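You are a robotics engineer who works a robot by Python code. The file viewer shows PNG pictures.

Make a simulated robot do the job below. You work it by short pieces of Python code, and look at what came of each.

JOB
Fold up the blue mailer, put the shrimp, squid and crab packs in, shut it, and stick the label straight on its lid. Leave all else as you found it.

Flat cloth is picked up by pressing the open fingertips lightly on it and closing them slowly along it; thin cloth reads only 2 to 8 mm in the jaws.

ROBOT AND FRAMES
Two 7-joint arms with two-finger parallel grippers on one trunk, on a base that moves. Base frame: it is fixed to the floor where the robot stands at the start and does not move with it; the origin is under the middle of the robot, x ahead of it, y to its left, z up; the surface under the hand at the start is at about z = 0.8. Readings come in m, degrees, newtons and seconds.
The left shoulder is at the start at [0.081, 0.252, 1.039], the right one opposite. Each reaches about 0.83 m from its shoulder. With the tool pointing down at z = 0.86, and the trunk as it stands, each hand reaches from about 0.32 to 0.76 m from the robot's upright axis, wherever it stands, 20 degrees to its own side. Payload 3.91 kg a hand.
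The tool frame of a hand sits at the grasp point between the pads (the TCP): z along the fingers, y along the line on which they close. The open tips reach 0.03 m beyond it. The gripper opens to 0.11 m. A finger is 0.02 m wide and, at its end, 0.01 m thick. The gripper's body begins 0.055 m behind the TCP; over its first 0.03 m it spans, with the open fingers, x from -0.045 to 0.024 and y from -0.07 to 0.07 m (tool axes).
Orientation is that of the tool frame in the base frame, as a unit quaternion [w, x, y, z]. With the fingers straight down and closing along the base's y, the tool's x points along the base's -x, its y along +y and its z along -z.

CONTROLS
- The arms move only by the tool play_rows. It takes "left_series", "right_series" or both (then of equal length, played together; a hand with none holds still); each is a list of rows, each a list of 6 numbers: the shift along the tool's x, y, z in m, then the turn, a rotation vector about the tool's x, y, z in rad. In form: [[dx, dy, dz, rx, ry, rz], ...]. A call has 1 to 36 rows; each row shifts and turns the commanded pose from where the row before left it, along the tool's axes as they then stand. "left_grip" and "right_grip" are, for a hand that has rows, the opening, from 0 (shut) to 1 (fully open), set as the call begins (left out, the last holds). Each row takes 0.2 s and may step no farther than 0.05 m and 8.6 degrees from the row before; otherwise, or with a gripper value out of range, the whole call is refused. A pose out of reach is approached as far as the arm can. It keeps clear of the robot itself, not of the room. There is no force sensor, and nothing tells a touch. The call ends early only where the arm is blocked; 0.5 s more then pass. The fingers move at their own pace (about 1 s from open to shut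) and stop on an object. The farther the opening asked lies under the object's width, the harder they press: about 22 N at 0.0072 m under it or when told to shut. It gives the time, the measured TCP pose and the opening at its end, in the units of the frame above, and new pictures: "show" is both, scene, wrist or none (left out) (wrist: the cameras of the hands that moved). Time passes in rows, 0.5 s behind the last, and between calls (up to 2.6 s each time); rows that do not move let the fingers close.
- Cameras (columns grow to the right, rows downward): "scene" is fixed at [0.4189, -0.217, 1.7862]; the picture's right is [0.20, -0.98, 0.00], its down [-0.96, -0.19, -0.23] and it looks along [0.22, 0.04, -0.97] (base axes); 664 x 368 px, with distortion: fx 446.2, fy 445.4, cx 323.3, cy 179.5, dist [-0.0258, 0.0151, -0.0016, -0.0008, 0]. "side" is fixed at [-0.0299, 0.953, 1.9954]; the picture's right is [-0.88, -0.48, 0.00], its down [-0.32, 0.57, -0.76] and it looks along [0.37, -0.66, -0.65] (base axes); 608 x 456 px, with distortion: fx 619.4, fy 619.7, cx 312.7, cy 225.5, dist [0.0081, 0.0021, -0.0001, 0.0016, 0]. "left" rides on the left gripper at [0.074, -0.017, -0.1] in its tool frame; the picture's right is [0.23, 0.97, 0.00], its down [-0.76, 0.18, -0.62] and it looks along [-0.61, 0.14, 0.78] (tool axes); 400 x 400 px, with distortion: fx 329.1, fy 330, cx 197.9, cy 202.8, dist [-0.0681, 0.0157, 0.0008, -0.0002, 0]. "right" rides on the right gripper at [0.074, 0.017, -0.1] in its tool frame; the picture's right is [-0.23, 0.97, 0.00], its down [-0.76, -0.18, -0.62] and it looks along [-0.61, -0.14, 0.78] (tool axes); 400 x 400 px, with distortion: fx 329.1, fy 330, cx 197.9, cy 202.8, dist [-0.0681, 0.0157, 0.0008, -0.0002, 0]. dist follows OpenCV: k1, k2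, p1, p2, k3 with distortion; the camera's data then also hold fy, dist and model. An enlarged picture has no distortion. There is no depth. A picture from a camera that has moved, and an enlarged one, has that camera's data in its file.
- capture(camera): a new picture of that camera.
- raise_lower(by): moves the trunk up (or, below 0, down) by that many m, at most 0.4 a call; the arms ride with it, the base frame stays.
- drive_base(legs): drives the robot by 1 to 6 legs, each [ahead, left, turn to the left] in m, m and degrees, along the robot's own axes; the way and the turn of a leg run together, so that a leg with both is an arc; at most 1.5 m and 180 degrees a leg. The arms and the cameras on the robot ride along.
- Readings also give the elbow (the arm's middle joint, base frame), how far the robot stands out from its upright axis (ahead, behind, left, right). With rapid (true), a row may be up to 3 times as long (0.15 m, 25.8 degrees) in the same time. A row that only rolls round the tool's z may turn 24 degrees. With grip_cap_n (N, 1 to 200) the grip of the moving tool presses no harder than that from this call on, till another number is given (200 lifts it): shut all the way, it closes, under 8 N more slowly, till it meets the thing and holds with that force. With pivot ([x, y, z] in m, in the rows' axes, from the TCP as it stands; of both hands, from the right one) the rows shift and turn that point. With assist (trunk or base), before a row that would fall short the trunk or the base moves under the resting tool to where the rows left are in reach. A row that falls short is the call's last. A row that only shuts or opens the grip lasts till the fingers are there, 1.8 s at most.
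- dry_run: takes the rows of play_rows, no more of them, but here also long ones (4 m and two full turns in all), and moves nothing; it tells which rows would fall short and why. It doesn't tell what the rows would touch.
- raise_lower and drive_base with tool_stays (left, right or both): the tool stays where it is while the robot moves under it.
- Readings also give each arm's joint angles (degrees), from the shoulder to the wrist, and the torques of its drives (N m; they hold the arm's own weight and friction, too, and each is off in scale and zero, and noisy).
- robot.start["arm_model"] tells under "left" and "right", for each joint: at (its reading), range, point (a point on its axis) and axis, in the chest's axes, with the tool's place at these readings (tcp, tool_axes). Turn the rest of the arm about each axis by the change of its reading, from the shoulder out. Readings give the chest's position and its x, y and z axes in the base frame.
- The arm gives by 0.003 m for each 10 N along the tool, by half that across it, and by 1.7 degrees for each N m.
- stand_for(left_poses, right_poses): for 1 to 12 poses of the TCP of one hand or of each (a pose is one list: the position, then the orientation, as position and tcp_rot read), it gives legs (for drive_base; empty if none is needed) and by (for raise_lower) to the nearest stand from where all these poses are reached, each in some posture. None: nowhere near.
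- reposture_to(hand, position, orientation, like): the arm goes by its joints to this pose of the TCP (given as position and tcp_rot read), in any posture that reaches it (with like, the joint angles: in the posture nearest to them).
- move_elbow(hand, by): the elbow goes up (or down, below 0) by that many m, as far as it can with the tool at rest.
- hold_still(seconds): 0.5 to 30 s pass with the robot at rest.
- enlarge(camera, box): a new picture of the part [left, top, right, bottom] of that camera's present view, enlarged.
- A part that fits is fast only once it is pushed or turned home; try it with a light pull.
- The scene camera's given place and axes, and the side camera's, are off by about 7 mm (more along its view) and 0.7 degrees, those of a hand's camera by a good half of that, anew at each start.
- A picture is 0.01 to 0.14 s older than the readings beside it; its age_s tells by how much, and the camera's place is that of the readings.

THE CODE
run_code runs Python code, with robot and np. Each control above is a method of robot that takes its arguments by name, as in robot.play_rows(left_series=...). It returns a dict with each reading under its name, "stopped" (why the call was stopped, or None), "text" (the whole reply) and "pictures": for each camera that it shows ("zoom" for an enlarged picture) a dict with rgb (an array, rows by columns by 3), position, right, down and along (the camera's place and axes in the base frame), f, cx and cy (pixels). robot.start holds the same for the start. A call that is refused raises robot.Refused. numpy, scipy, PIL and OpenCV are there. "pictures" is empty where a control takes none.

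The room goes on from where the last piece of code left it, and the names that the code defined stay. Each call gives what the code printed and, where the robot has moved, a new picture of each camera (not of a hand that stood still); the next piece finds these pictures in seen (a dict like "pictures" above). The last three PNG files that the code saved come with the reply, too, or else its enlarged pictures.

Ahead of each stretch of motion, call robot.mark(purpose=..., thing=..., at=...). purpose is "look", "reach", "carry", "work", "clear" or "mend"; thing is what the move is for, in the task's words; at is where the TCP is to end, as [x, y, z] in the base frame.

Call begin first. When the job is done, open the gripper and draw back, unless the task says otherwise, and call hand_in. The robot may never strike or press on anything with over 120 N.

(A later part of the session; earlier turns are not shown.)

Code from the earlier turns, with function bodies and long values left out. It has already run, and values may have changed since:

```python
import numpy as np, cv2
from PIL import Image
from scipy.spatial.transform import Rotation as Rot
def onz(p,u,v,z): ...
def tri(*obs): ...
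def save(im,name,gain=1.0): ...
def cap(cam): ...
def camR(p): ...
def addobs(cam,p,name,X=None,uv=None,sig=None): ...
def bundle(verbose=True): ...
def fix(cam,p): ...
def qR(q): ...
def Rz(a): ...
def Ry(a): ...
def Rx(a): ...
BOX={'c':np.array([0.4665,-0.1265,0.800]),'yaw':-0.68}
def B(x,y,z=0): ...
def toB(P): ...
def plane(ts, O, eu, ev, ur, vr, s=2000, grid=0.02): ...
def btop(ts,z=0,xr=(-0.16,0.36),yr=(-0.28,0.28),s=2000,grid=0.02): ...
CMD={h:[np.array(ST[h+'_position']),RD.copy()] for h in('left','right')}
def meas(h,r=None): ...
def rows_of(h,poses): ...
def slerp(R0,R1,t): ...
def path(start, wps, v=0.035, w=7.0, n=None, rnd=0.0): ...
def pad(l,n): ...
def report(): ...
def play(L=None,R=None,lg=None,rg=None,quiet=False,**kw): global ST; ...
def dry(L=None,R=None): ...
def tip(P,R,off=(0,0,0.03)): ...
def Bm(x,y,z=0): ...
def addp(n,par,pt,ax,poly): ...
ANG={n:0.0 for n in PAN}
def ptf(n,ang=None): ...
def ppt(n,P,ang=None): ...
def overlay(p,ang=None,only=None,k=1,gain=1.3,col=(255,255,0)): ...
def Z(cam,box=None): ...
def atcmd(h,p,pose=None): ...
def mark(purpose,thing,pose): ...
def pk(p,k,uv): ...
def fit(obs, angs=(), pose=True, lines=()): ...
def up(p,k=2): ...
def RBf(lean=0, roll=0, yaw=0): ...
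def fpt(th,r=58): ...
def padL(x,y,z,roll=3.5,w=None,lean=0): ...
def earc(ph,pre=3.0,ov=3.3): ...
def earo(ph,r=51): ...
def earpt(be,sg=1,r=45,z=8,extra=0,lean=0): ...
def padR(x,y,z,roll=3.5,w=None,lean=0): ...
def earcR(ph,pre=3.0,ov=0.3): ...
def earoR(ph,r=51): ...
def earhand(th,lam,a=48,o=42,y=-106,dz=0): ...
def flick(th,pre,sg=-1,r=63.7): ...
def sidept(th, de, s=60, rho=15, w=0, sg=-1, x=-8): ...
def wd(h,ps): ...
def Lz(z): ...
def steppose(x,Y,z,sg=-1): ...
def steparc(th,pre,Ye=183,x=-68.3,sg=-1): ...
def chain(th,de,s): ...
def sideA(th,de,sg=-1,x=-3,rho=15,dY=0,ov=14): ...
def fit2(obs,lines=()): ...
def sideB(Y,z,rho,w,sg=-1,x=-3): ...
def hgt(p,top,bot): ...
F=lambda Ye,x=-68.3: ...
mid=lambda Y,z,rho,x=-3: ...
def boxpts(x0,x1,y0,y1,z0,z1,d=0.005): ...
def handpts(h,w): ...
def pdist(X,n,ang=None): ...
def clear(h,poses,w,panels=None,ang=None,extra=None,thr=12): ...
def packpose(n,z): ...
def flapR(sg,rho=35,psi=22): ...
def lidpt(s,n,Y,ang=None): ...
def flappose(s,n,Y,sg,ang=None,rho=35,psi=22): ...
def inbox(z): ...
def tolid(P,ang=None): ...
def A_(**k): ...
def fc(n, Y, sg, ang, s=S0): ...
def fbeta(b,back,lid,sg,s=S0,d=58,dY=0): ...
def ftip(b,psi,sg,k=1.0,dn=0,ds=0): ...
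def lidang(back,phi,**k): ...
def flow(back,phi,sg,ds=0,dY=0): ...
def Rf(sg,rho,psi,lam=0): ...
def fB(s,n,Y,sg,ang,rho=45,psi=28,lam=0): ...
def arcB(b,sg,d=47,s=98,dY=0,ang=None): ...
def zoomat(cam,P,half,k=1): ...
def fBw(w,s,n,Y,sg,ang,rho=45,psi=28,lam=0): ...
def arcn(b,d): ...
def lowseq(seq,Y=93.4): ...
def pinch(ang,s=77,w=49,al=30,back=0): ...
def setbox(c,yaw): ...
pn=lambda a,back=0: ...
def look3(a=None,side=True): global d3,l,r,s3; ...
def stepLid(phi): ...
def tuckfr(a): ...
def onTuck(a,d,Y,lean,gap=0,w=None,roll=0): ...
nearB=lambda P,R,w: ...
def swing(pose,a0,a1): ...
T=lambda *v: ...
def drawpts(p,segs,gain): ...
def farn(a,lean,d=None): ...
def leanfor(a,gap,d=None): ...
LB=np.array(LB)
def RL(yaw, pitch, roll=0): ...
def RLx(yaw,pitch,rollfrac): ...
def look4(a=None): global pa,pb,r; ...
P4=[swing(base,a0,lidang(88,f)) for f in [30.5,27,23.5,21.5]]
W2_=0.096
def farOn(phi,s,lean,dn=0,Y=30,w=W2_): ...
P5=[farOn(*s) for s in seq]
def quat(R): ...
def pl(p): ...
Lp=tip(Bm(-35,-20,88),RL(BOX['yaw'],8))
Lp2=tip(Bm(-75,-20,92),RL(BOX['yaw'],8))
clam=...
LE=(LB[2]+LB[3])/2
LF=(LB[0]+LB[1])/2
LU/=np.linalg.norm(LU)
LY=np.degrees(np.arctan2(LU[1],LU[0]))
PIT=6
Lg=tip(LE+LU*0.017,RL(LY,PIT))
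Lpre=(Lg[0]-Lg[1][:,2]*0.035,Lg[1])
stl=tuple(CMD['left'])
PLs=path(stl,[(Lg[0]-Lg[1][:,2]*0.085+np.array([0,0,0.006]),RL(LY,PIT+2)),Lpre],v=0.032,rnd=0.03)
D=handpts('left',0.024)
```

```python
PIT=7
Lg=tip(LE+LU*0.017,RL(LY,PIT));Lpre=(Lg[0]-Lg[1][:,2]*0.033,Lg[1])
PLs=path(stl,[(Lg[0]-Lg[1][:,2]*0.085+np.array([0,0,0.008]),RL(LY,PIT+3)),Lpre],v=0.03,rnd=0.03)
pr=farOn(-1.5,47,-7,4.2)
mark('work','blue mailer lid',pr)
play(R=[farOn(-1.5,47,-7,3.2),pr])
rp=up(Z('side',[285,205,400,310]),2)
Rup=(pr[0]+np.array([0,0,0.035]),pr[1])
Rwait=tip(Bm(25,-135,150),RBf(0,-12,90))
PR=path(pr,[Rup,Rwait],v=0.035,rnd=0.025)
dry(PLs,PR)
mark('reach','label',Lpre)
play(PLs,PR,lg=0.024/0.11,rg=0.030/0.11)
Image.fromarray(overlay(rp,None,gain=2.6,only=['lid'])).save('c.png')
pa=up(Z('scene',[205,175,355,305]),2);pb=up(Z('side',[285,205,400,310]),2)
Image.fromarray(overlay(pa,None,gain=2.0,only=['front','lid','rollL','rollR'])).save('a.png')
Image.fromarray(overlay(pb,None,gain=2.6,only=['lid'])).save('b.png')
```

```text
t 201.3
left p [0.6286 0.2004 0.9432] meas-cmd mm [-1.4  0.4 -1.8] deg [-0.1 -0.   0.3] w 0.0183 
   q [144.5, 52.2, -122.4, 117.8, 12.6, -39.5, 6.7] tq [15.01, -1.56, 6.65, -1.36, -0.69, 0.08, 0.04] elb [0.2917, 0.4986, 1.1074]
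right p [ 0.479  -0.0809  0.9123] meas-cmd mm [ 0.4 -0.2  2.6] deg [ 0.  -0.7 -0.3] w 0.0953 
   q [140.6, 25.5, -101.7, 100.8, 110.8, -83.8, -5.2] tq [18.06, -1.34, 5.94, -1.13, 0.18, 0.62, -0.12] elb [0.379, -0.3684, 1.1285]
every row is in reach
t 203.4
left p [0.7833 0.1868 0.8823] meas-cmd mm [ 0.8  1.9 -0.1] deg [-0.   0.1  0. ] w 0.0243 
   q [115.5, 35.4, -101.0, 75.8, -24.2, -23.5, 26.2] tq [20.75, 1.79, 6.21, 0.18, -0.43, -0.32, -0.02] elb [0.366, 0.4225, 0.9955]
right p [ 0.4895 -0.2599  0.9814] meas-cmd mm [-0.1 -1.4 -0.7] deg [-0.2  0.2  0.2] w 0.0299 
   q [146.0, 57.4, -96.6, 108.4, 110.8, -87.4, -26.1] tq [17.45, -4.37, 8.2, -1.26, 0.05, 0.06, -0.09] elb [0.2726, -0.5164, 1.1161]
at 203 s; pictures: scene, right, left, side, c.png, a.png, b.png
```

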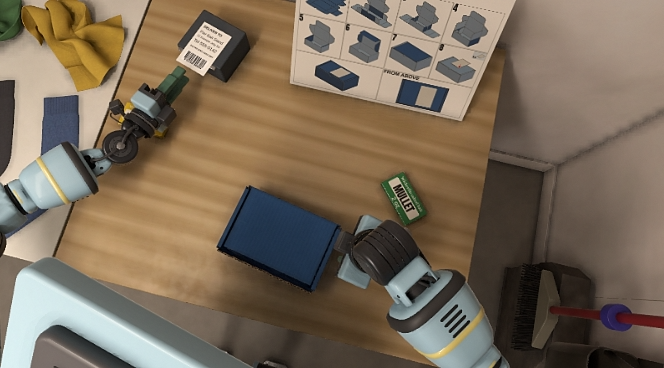

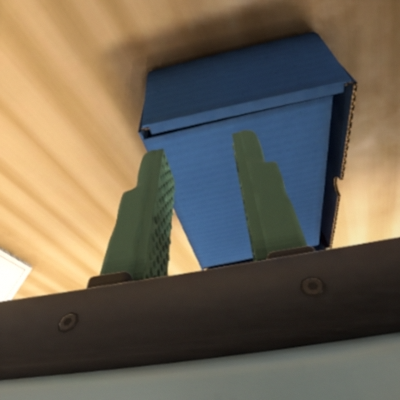

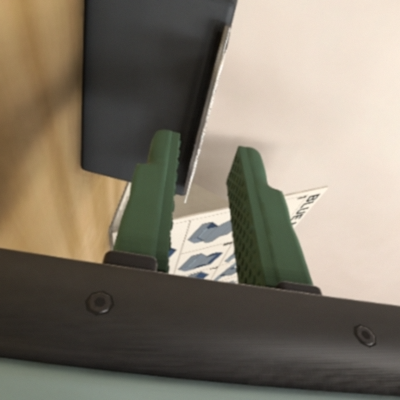

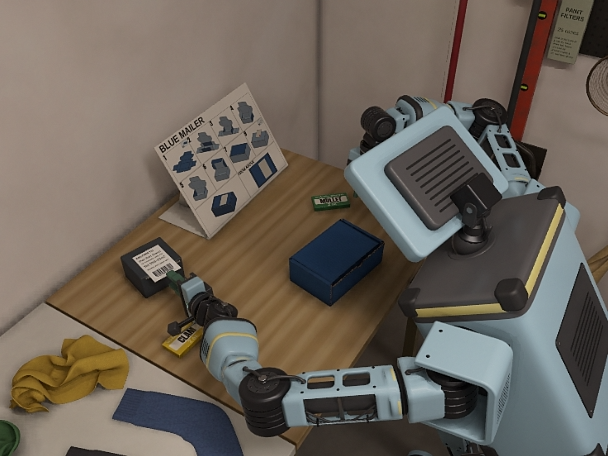

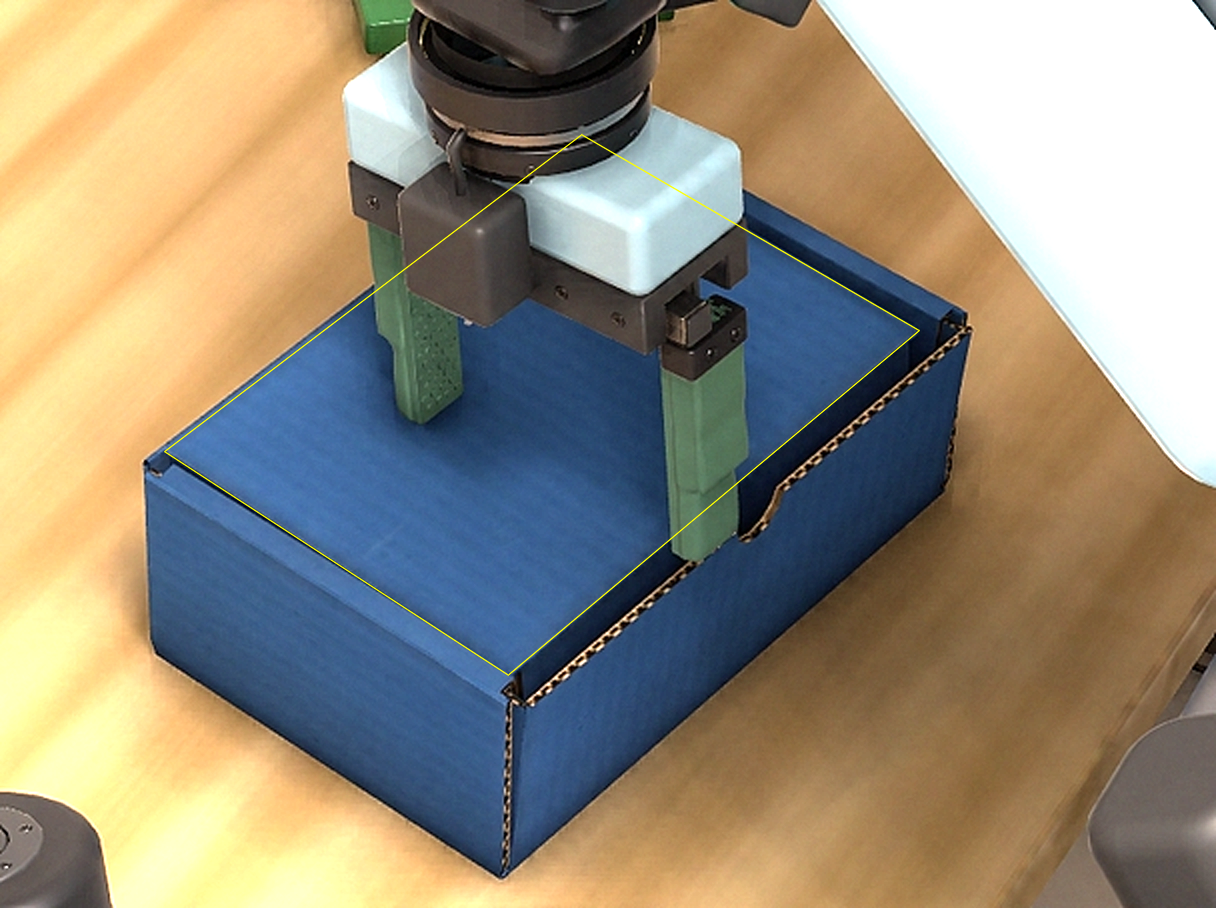

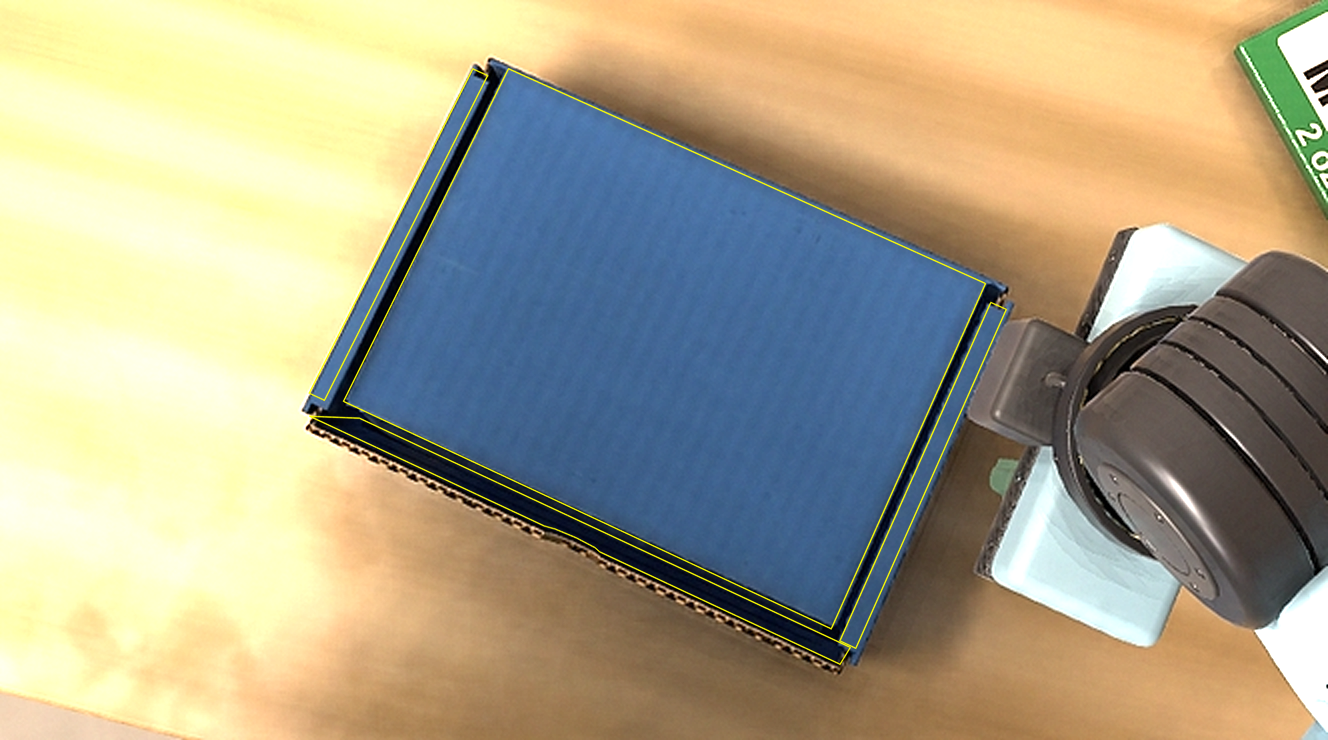

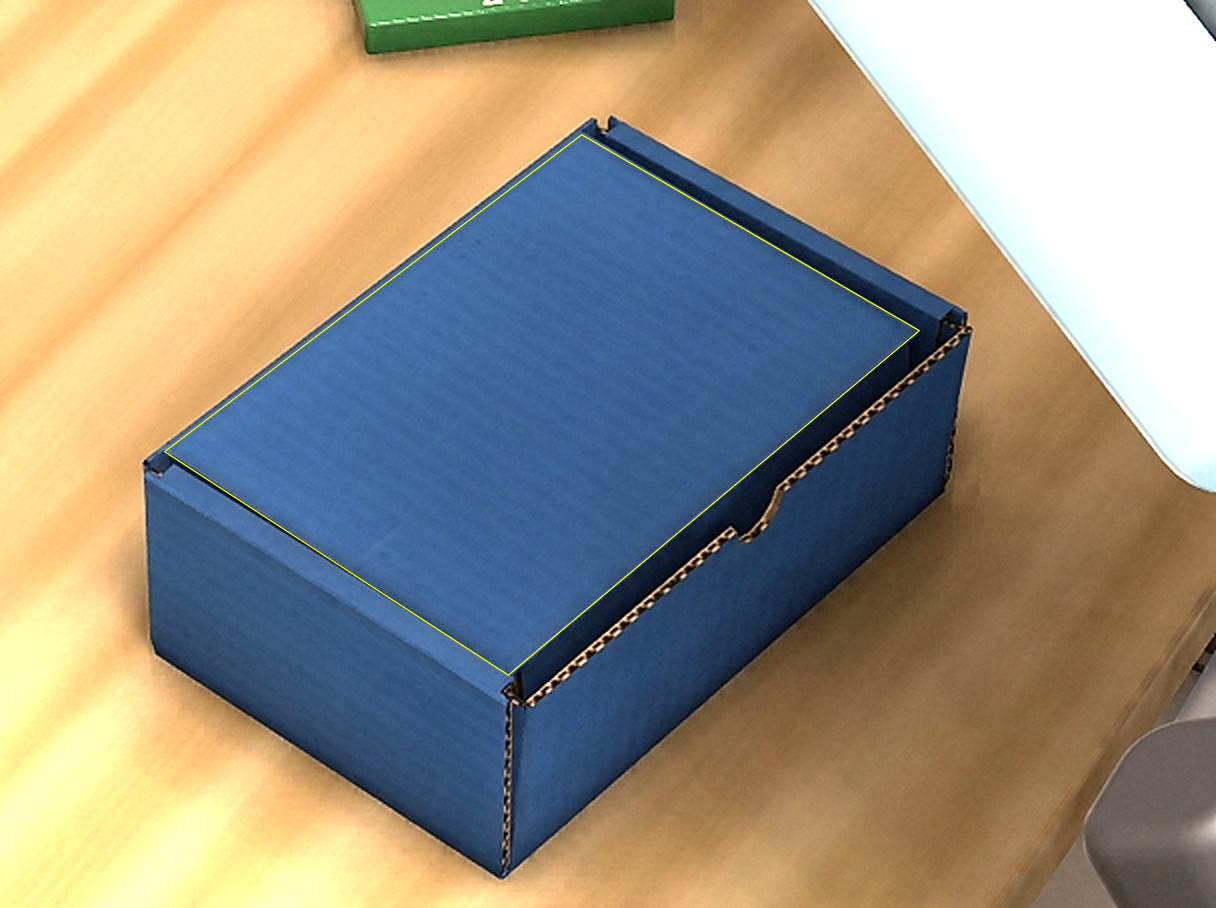

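```python
l=up(Z('left'),3)
P,R=CMD['left'];Pg,Rg=Lg
tipsg=[Pg+Rg@np.array(v)/1000 for v in [(-10,0,30),(10,0,30)]]
Image.fromarray(drawpts(l,[(list(LB)+[LB[0]],(255,0,0)),(tipsg,(0,255,255)),([np.array([0.8653,0.2088,0.8733]),np.array([0.8328,0.1142,0.8723])],(0,255,0))],1.0)).save('a.png')
pa=up(Z('scene',[140,10,260,110]),2)
tn=[P+R@np.array(v)/1000 for v in [(-10,22,10),(-10,22,30),(10,22,30),(10,22,10)]]
Image.fromarray(drawpts(pa,[(list(LB)+[LB[0]],(255,0,0)),(tn,(0,255,255))],1.3)).save('b.png')
```

```text
at 203 s; pictures: a.png, b.png
```

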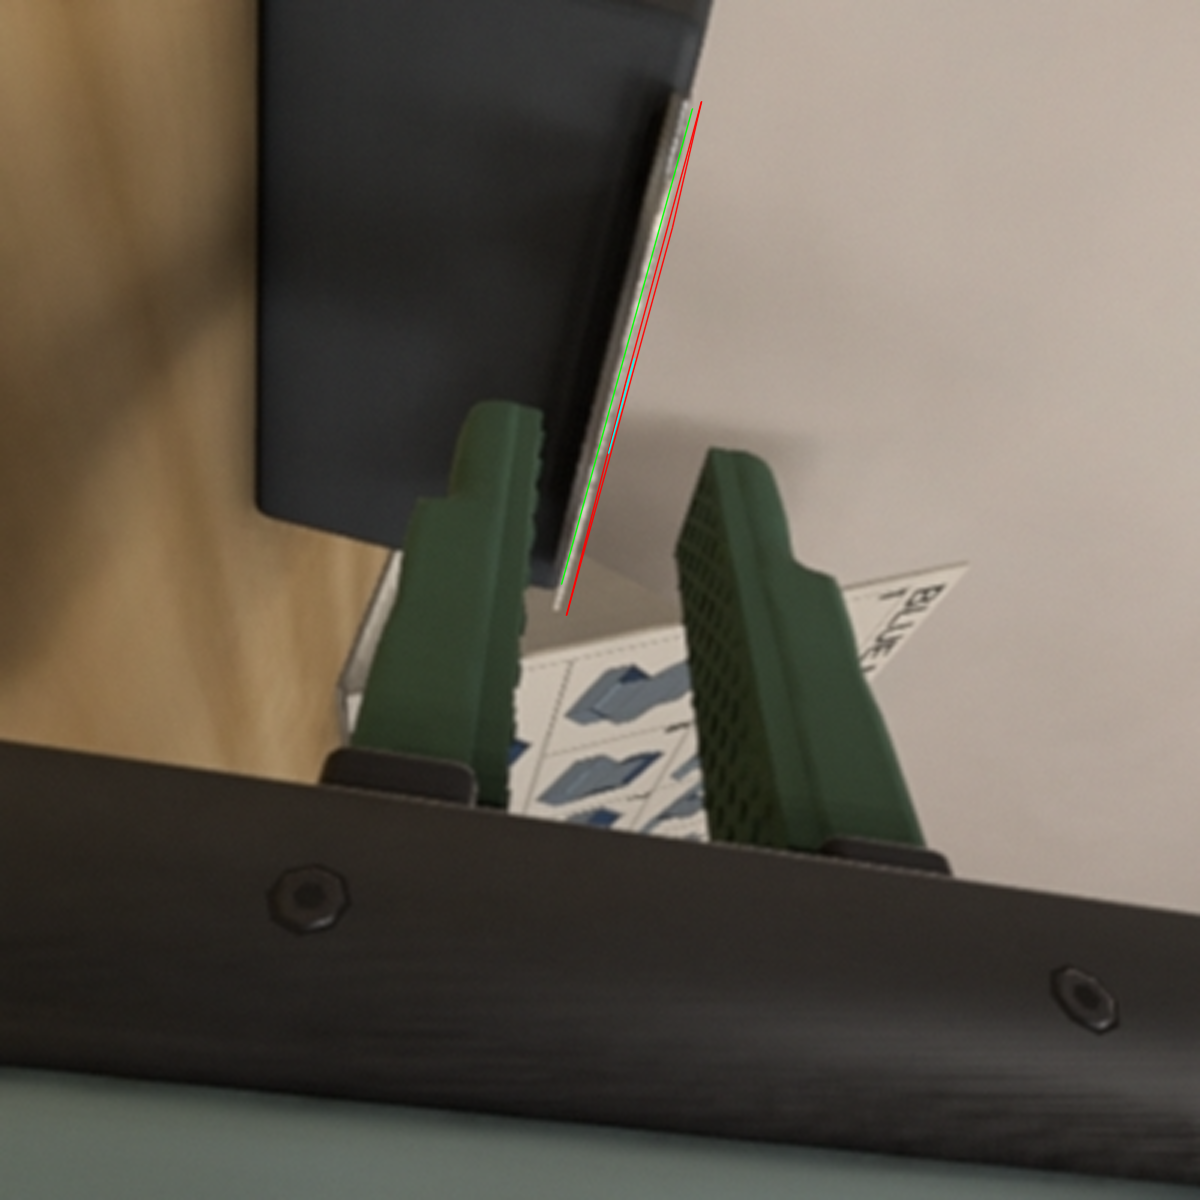

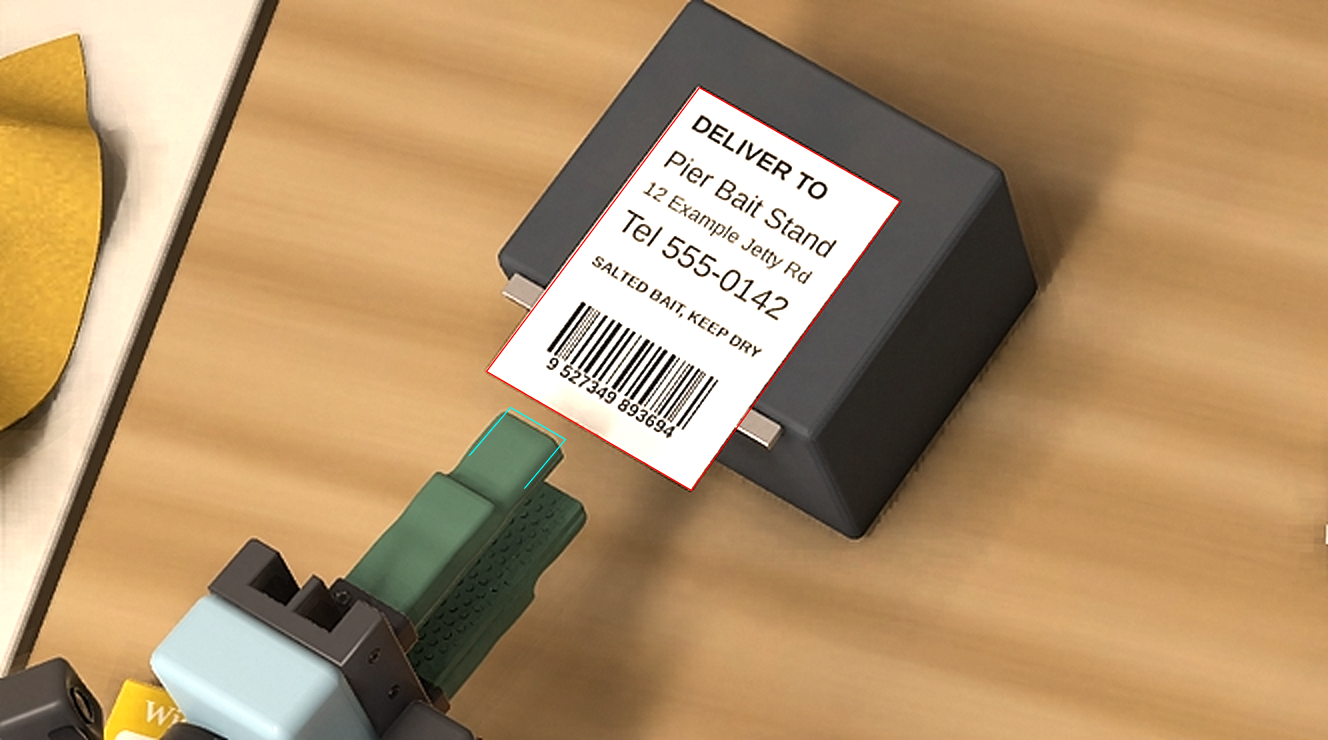

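```python
Lg=tip(LE+LU*0.018+np.array([0,0,-0.0003]),RL(LY,PIT))
mark('reach','label',Lg)
play(path(tuple(CMD['left']),[Lg],v=0.015),quiet=True)
play([Lg],lg=0.0)
def lookL(sb=[140,10,260,110],db=[110,228,215,310]):
    global pa,pb,l
    pa=up(Z('scene',sb),2);pb=up(Z('side',db),2);l=up(Z('left'),2)
    save(pa['rgb'],'a.png',1.3);save(pb['rgb'],'b.png',1.5);save(l['rgb'],'c.png',1.2)
lookL()
```

```text
t 205.5
left p [0.8145 0.1741 0.881 ] meas-cmd mm [0.1 0.5 2.9] deg [-0.2 -0.4  0.3] w 0.0004 
   q [113.0, 29.2, -96.9, 64.4, -27.9, -18.4, 27.8] tq [16.87, 1.15, 4.05, -0.13, -0.2, 0.33, 0.09] elb [0.3806, 0.3887, 0.9804]
right p [ 0.4896 -0.2603  0.9817] meas-cmd mm [ 0.  -1.8 -0.4] deg [-0.2  0.2  0.2] w 0.0299 
   q [146.0, 57.3, -96.6, 108.3, 110.7, -87.5, -26.1] tq [16.39, -4.21, 8.22, -1.54, 0.16, 0.11, -0.1] elb [0.2733, -0.5168, 1.1196]
at 205 s; pictures: scene, left, side, a.png, b.png, c.png
```

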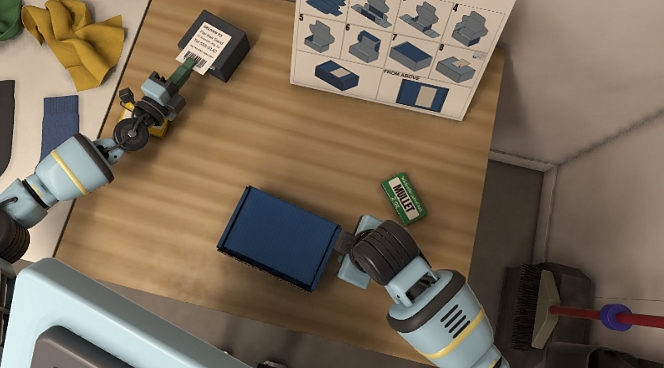

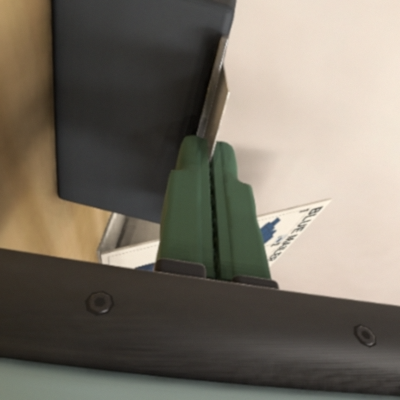

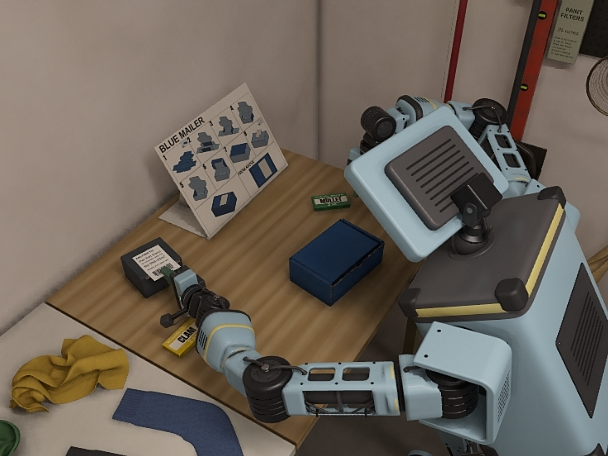

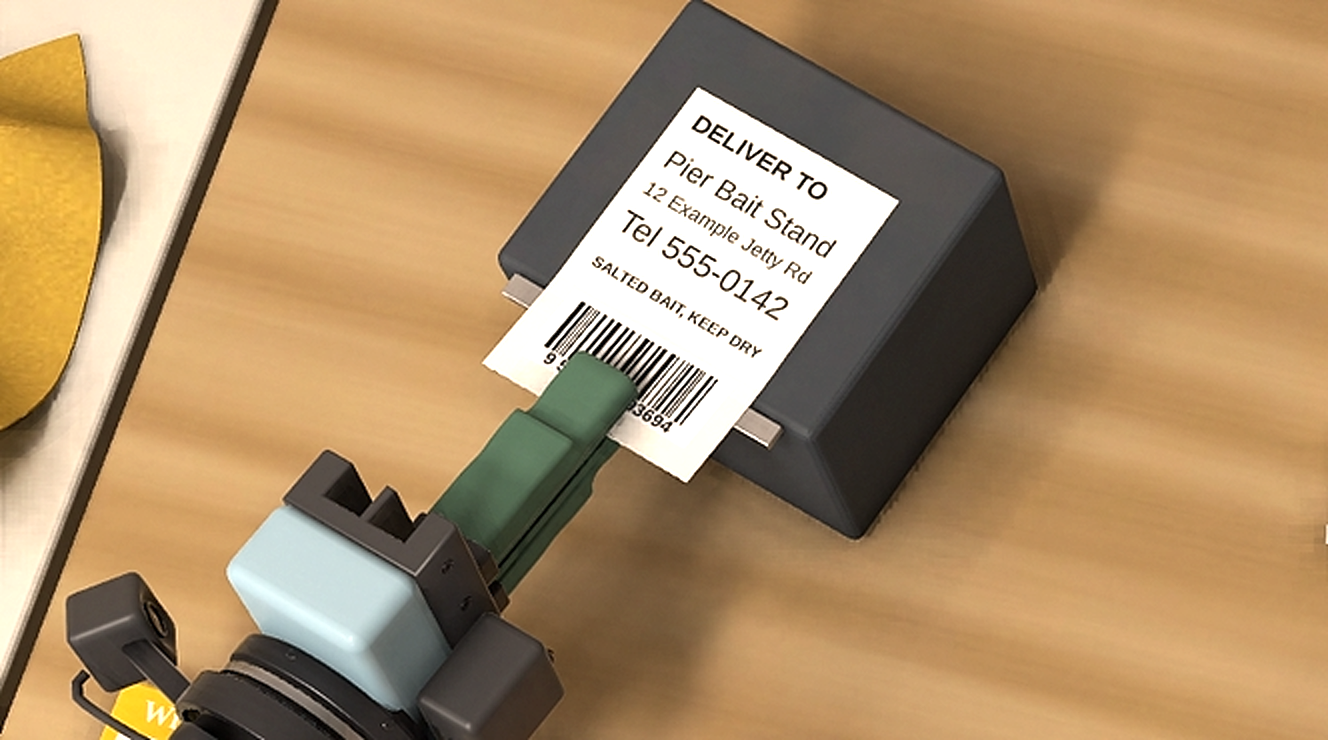

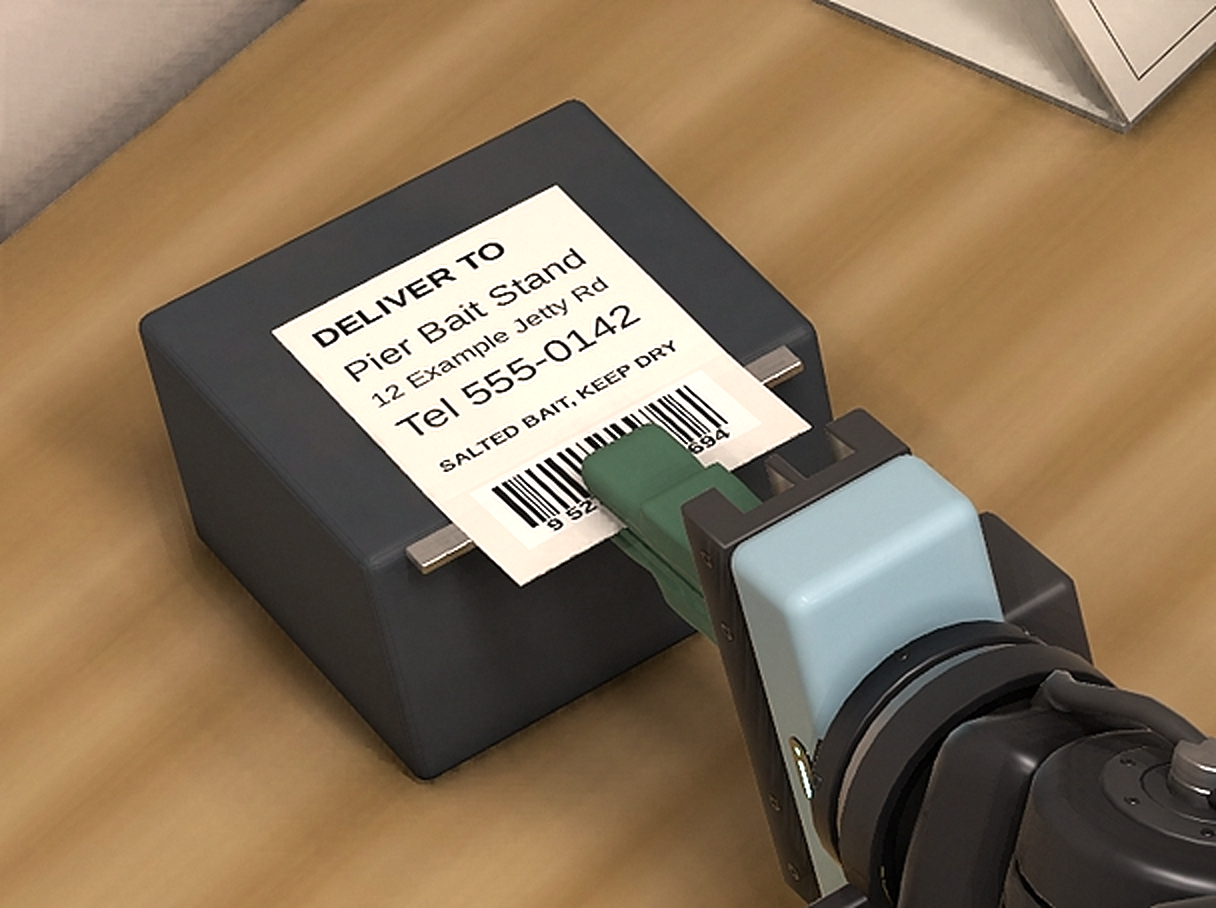

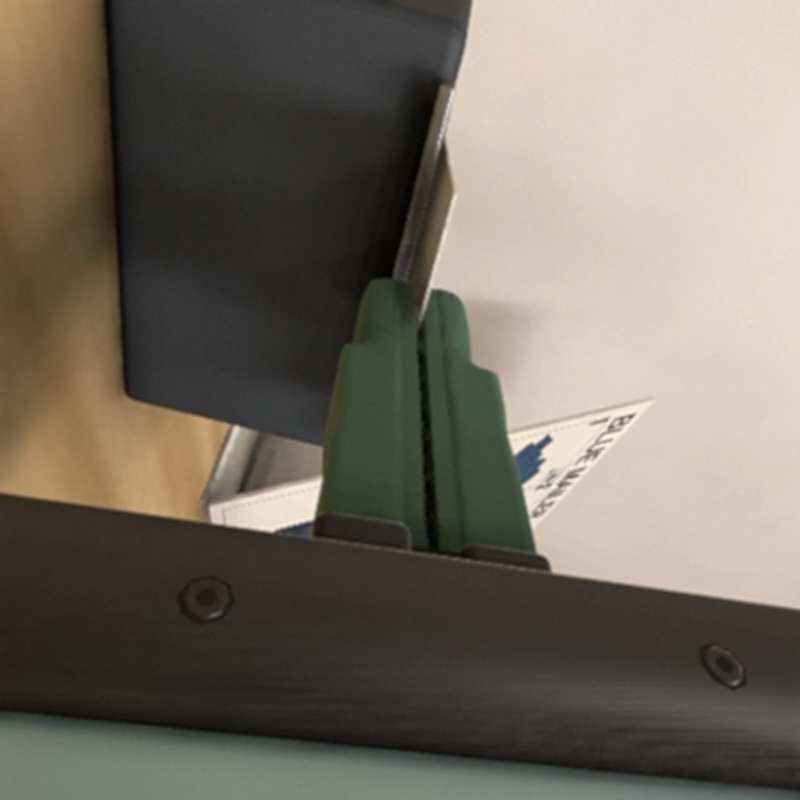

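```python
UZ=np.array([0,0,1.0])
pe=[(Lg[0]+UZ*h/1000+LU*f/1000,Lg[1]) for h,f in [(3,0),(8,0.7),(16,1.8),(26,3),(36,4),(42,4)]]
mark('work','label',pe[-1])
play(pe)
lookL([130,0,260,110],[105,215,215,305])
```

```text
t 207.0
left p [0.8184 0.1743 0.9198] meas-cmd mm [ 0.3  2.  -0.3] deg [-0.   0.2  0. ] w 0.0004 
   q [120.0, 29.4, -102.5, 65.8, -17.9, -18.0, 24.2] tq [22.49, 0.56, 5.53, -1.46, -0.36, -0.26, -0.05] elb [0.3864, 0.3927, 1.0177]
right p [ 0.49   -0.26    0.9817] meas-cmd mm [ 0.4 -1.5 -0.4] deg [-0.2  0.2  0.2] w 0.0299 
   q [146.0, 57.3, -96.6, 108.3, 110.8, -87.5, -26.1] tq [17.1, -3.72, 8.22, -1.37, 0.07, 0.23, -0.08] elb [0.2733, -0.5168, 1.1196]
at 207 s; pictures: scene, left, side, a.png, b.png, c.png
```

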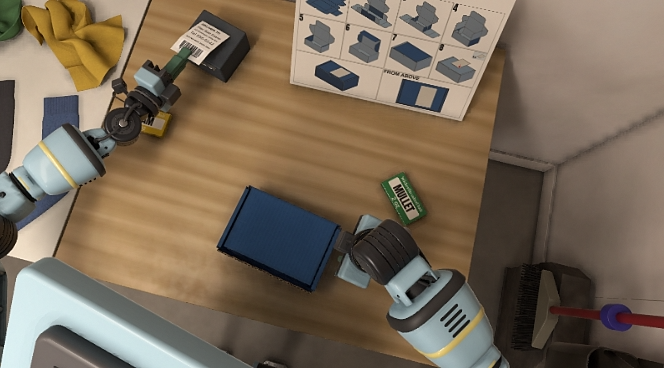

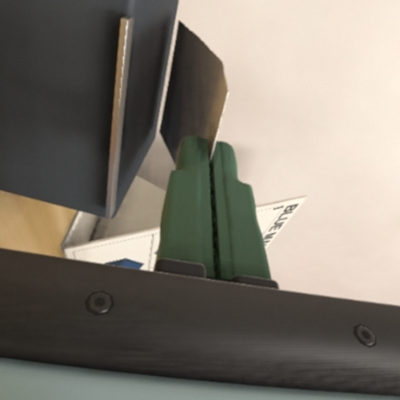

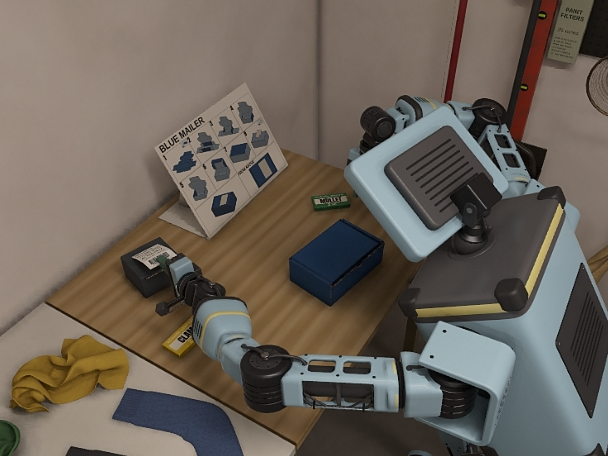

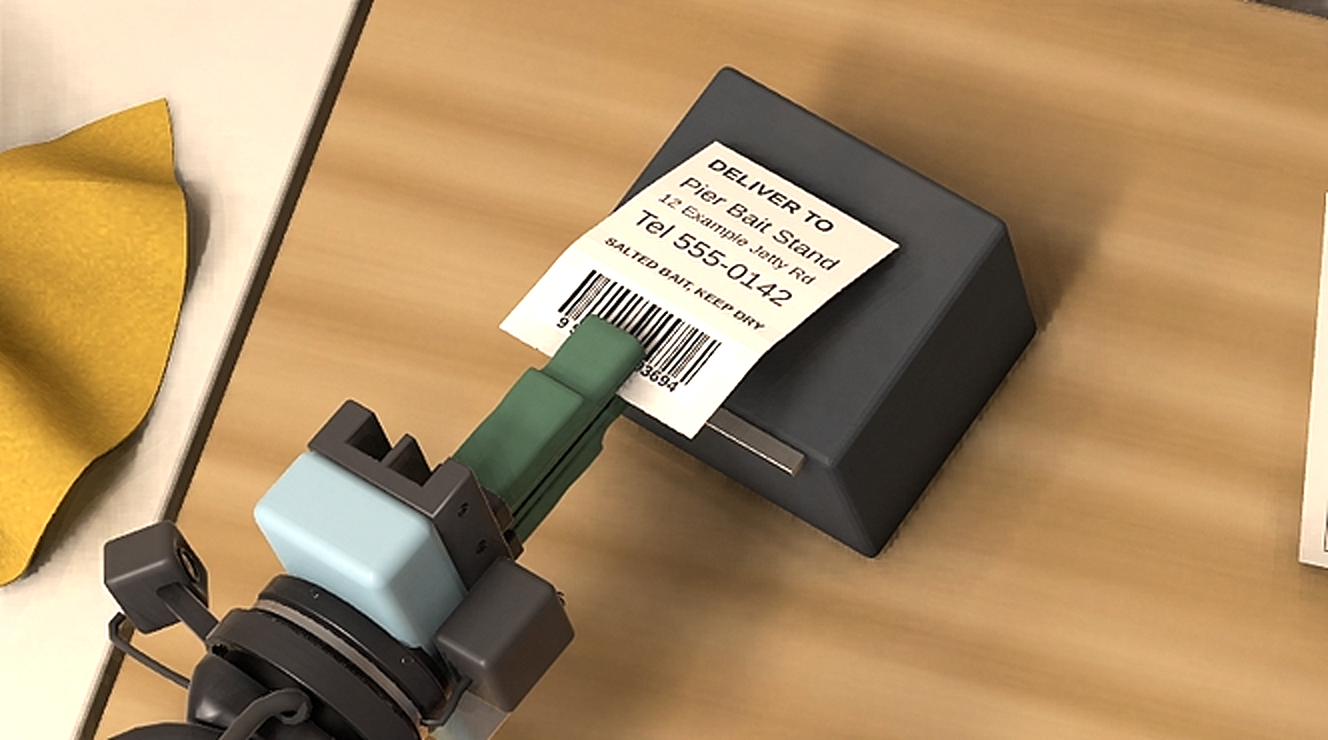

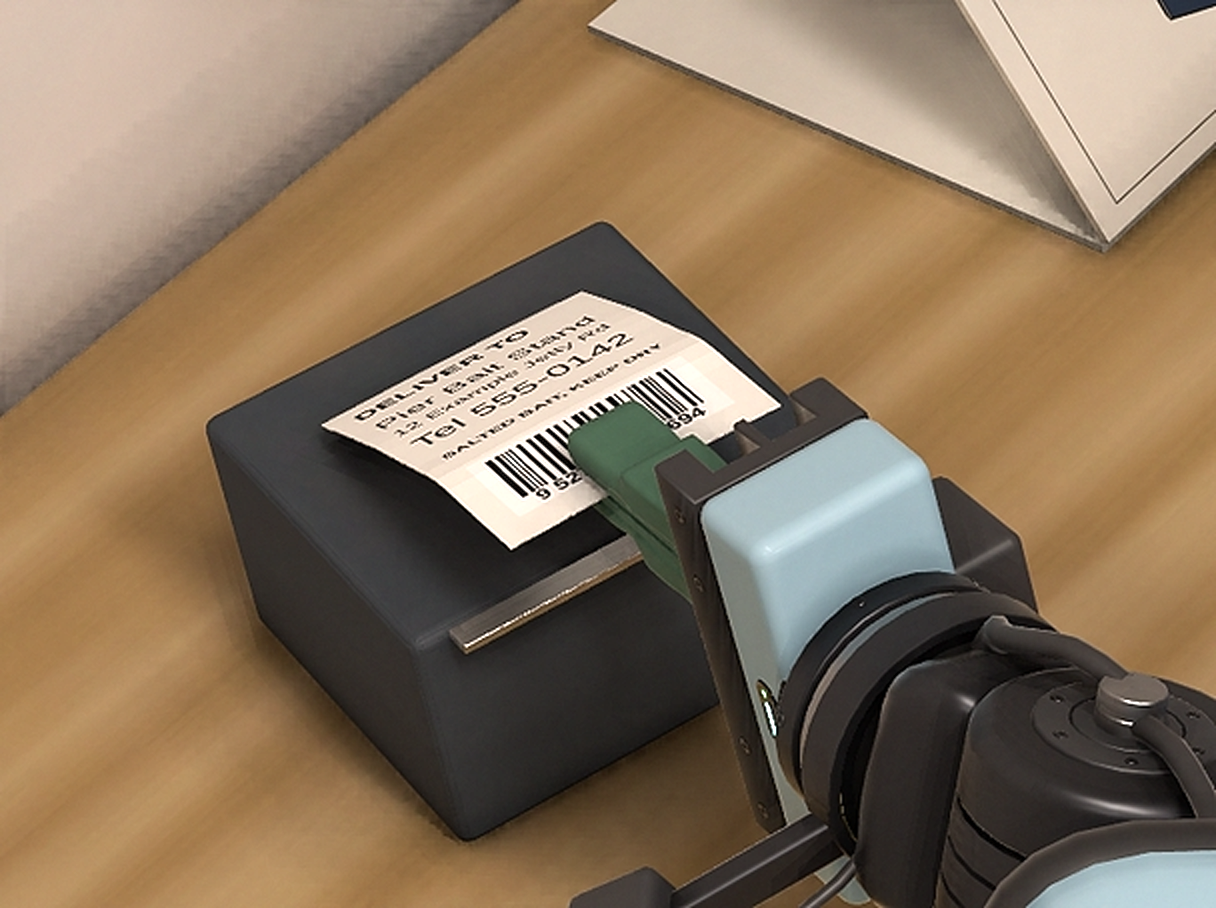

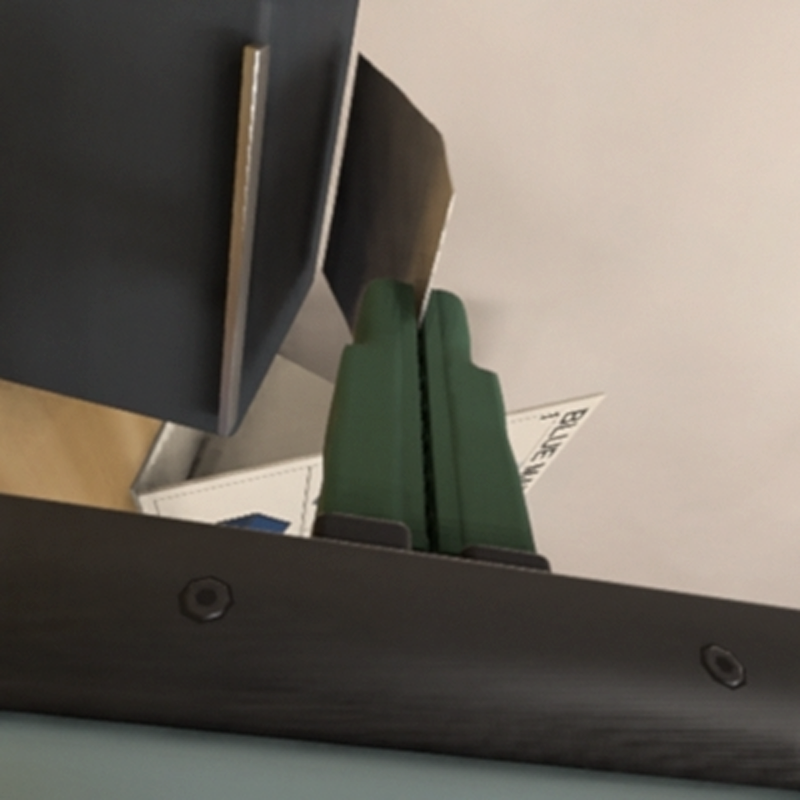

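```python
P,R=CMD['left']
nm=['farL','farR','nearR','nearL','h1L','h1R']
ua=[(716,141),(900,245),(691,439),(499,326),(567,249),(760,356)];ub=[(322,425),(582,291),(783,406),(511,549),(447,489),(712,341)]
LT={}
for n_,a_,b_ in zip(nm,ua,ub):
    X,e=tri((pa,*a_),(pb,*b_));LT[n_]=R.T@(X-P);print(n_,np.round(X,4),e,np.round(LT[n_]*1000,1))
for a_,b_ in (('farL','farR'),('nearL','nearR')):
    d=LT[a_]-LT[b_];print('edge yaw in tool',np.degrees(np.arctan2(d[2],d[0])),'roll',np.degrees(np.arctan2(d[1],d[0])))
qa=up(Z('scene',[210,178,350,298]),2);qb=up(Z('side',[285,210,395,310]),2)
save(qa['rgb'],'a.png',2.2);save(qb['rgb'],'b.png',2.8)
```

```text
farL [0.9438 0.17   0.8815] [0.0001, 0.0001] [ 39.8 -23.8 123.1]
farR [0.9186 0.0981 0.8813] [0.0, 0.0] [-36.3 -24.  123.3]
nearR [0.8175 0.1341 0.9171] [0.0002, 0.0002] [-36.3  -1.5  12.4]
nearL [0.8433 0.2058 0.9173] [0.0002, 0.0002] [40.  -1.3 12.8]
h1L [0.8762 0.1937 0.9123] [0.0013, 0.0013] [39.6 -2.  48.1]
h1R [0.8517 0.1212 0.9135] [0.0009, 0.0009] [-37.   -0.6  49.1]
edge yaw in tool -0.21313738786068667 roll 0.11689814019256353
edge yaw in tool 0.28022817235893116 roll 0.15773763091380713
at 207 s; pictures: a.png, b.png
```

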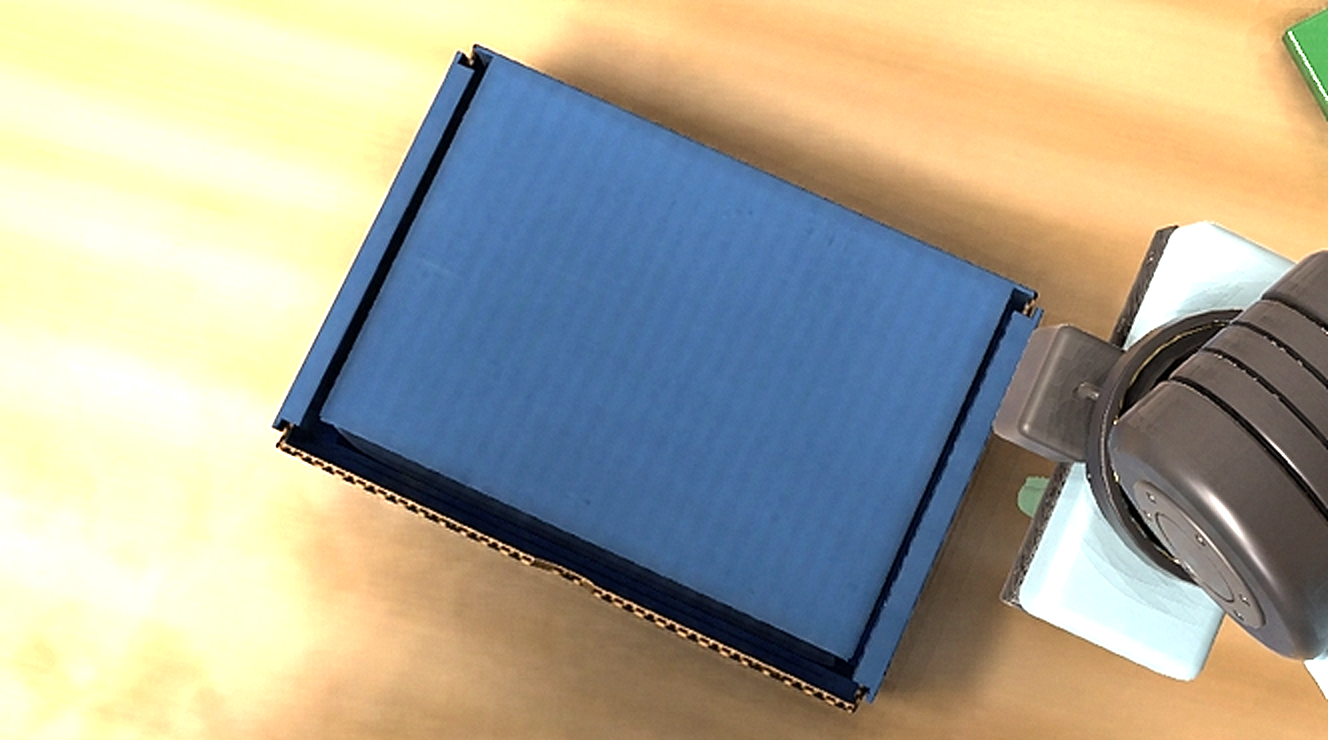

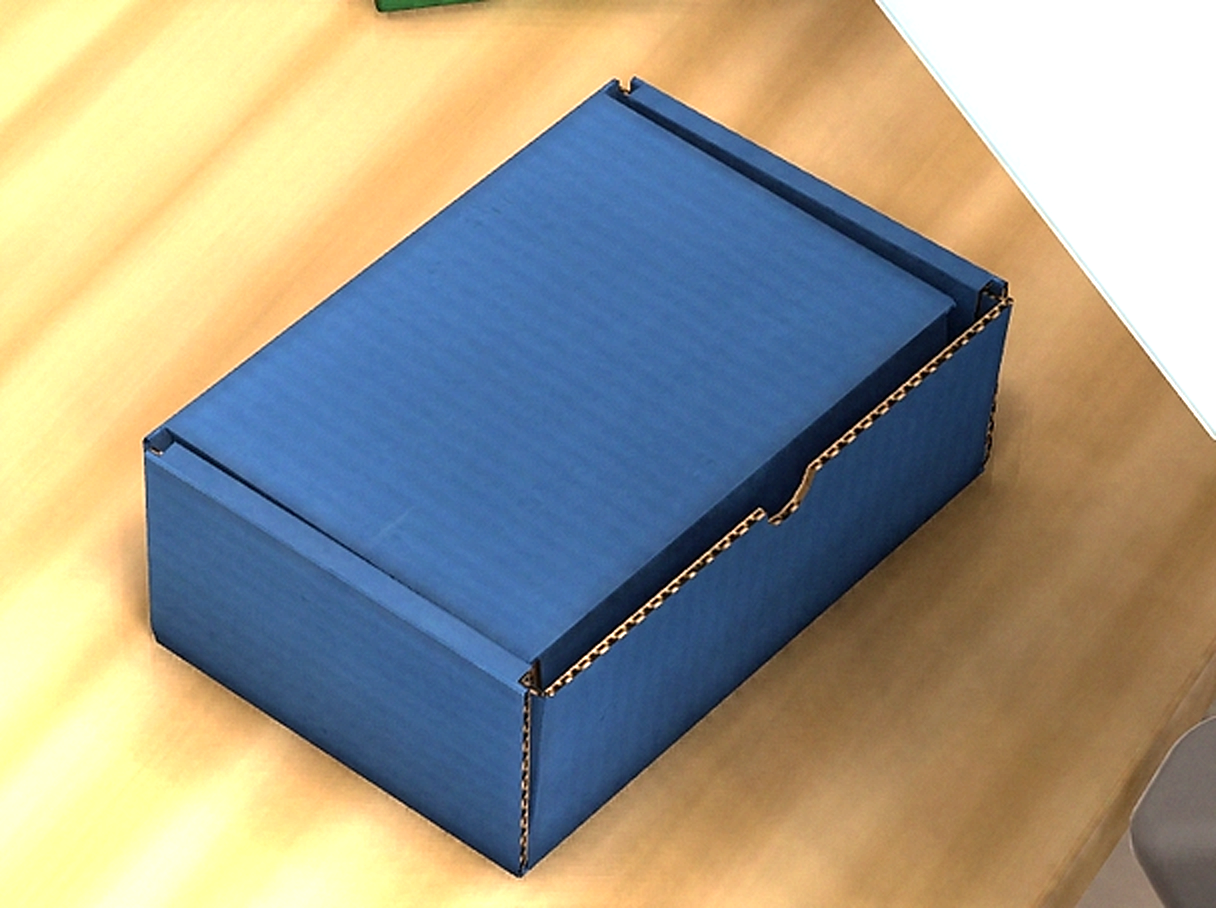

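```python
LC=[]
for a_,b_ in [((492,55),(172,428)),((1014,288),(607,94)),((851,662),(954,305)),((320,417),(535,660))]:
    X,e=tri((qa,*a_),(qb,*b_));LC.append(X);print(np.round(X,4),e,np.round(toB(X)*1000,1))
LC=np.array(LC)
z_=0.8028+0.074
E=[onz(qa,u,v,z_) for u,v in [(478,45),(1037,294),(277,444),(853,711),(458,52),(273,425),(1043,313),(874,702)]]
for i in range(0,8,2):
    d=E[i]-E[i+1];print(round(np.degrees(np.arctan2(d[1],d[0]))%90-90,2))
print(np.round(toB(LC.mean(0))*1000,1))
```

```text
[ 0.5856 -0.0353  0.877 ] [0.001, 0.001] [70.3 97.5 74.2]
[ 0.5442 -0.2268  0.8759] [0.0005, 0.0005] [ 71.5 -98.4  73.1]
[ 0.4137 -0.1983  0.8698] [0.0005, 0.0005] [-62.1 -99.   67. ]
[ 0.4541 -0.0081  0.8734] [0.0009, 0.0009] [-64.   95.5  70.6]
-12.31
-12.32
-12.14
-12.1
[ 3.9 -1.1 71.2]
at 207 s; pictures: none, as the robot has not moved
```

```python
cB=B(0.004,-0.001)-Rz(-12.2)@np.array([0.004,0,0]);setbox(np.array([cB[0],cB[1],0.8028]),-12.2)
ANG.update(lidang(88,-2.0,tuck=84))
lidz=lambda x:74.8-(72-x)*0.036
XF=61.5;YL=-20.0
FAR=np.array([0.0018,-0.0239,0.1232])
Rh=RL(BOX['yaw'],9)
Lh=tip(Bm(XF,YL,lidz(XF)+9),Rh,FAR)
st=tuple(CMD['left'])
wa=(st[0]-LU*0.06+UZ*0.032,RL(LY,7))
wb=(Lh[0]+Rz(BOX['yaw'])@np.array([0.05,0.09,0.03]),RL(-14,8))
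PLc=path(st,[wa,wb,Lh],v=0.036,rnd=0.05)
print([np.round(toB(P+R@FAR)*1000).tolist() for P,R in PLc])
Rw2=tip(Bm(45,-135,135),RBf(0,-10,0))
PRc=path(tuple(CMD['right']),[Rw2],w=8)
clear('left',PLc,0.0,panels=['front','lid','rollL','outL'],thr=20)
RP=lambda x,h,Y=YL:tip(Bm(x,Y,lidz(x)+h),Rz(BOX['yaw'])@Ry(-2)@Rz(-BOX['yaw'])@RBf(0,0,0))
def lay(pitch,x,z): return tip(Bm(x,YL,z),RL(BOX['yaw'],pitch),(0.0018,0,0.03))
print(np.round(toB(Lh[0]+Rh@np.array([0.0018,0,0.03]))*1000,1))
tst=[lay(12,-30,100),lay(15,-33,87),lay(15,-70,97)]
print(len(PLc),len(PRc))
print(robot.dry_run(left_series=rows_of('left',PLc+tst),right_series=rows_of('right',pad(PRc,len(PLc))+[RP(43,30),RP(43,0),RP(43,0)]))['text'][:600])
```

```text
[[358.0, 339.0, 87.0], [329.0, 336.0, 100.0], [304.0, 324.0, 108.0], [282.0, 301.0, 111.0], [262.0, 273.0, 112.0], [242.0, 245.0, 112.0], [222.0, 218.0, 113.0], [202.0, 190.0, 113.0], [182.0, 162.0, 114.0], [162.0, 134.0, 114.0], [141.0, 107.0, 115.0], [122.0, 79.0, 113.0], [104.0, 51.0, 108.0], [86.0, 22.0, 99.0], [70.0, -6.0, 89.0], [62.0, -20.0, 83.0]]
0 [268.0, 348.0, 122.0] []
1 [240.0, 346.0, 135.0] []
2 [215.0, 333.0, 144.0] []
3 [193.0, 309.0, 147.0] []
4 [173.0, 281.0, 147.0] []
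5 [153.0, 252.0, 148.0] []
6 [133.0, 223.0, 149.0] []
7 [113.0, 195.0, 149.0] []
8 [93.0, 166.0, 150.0] []
9 [72.0, 137.0, 151.0] ['body/rollL 18', 'body/outL 18']
10 [52.0, 109.0, 151.0] ['body/rollL 17', 'body/outL 18']
11 [33.0, 80.0, 150.0] ['body/front 20', 'body/rollL 16', 'body/outL 16']
12 [15.0, 51.0, 145.0] ['body/front 14']
13 [-2.0, 22.0, 137.0] []
14 [-19.0, -7.0, 127.0] []
15 [-27.0, -22.0, 122.0] []
[-26.8 -20.  121.6]
16 13
every row is in reach
at 207 s; pictures: scene, side
```

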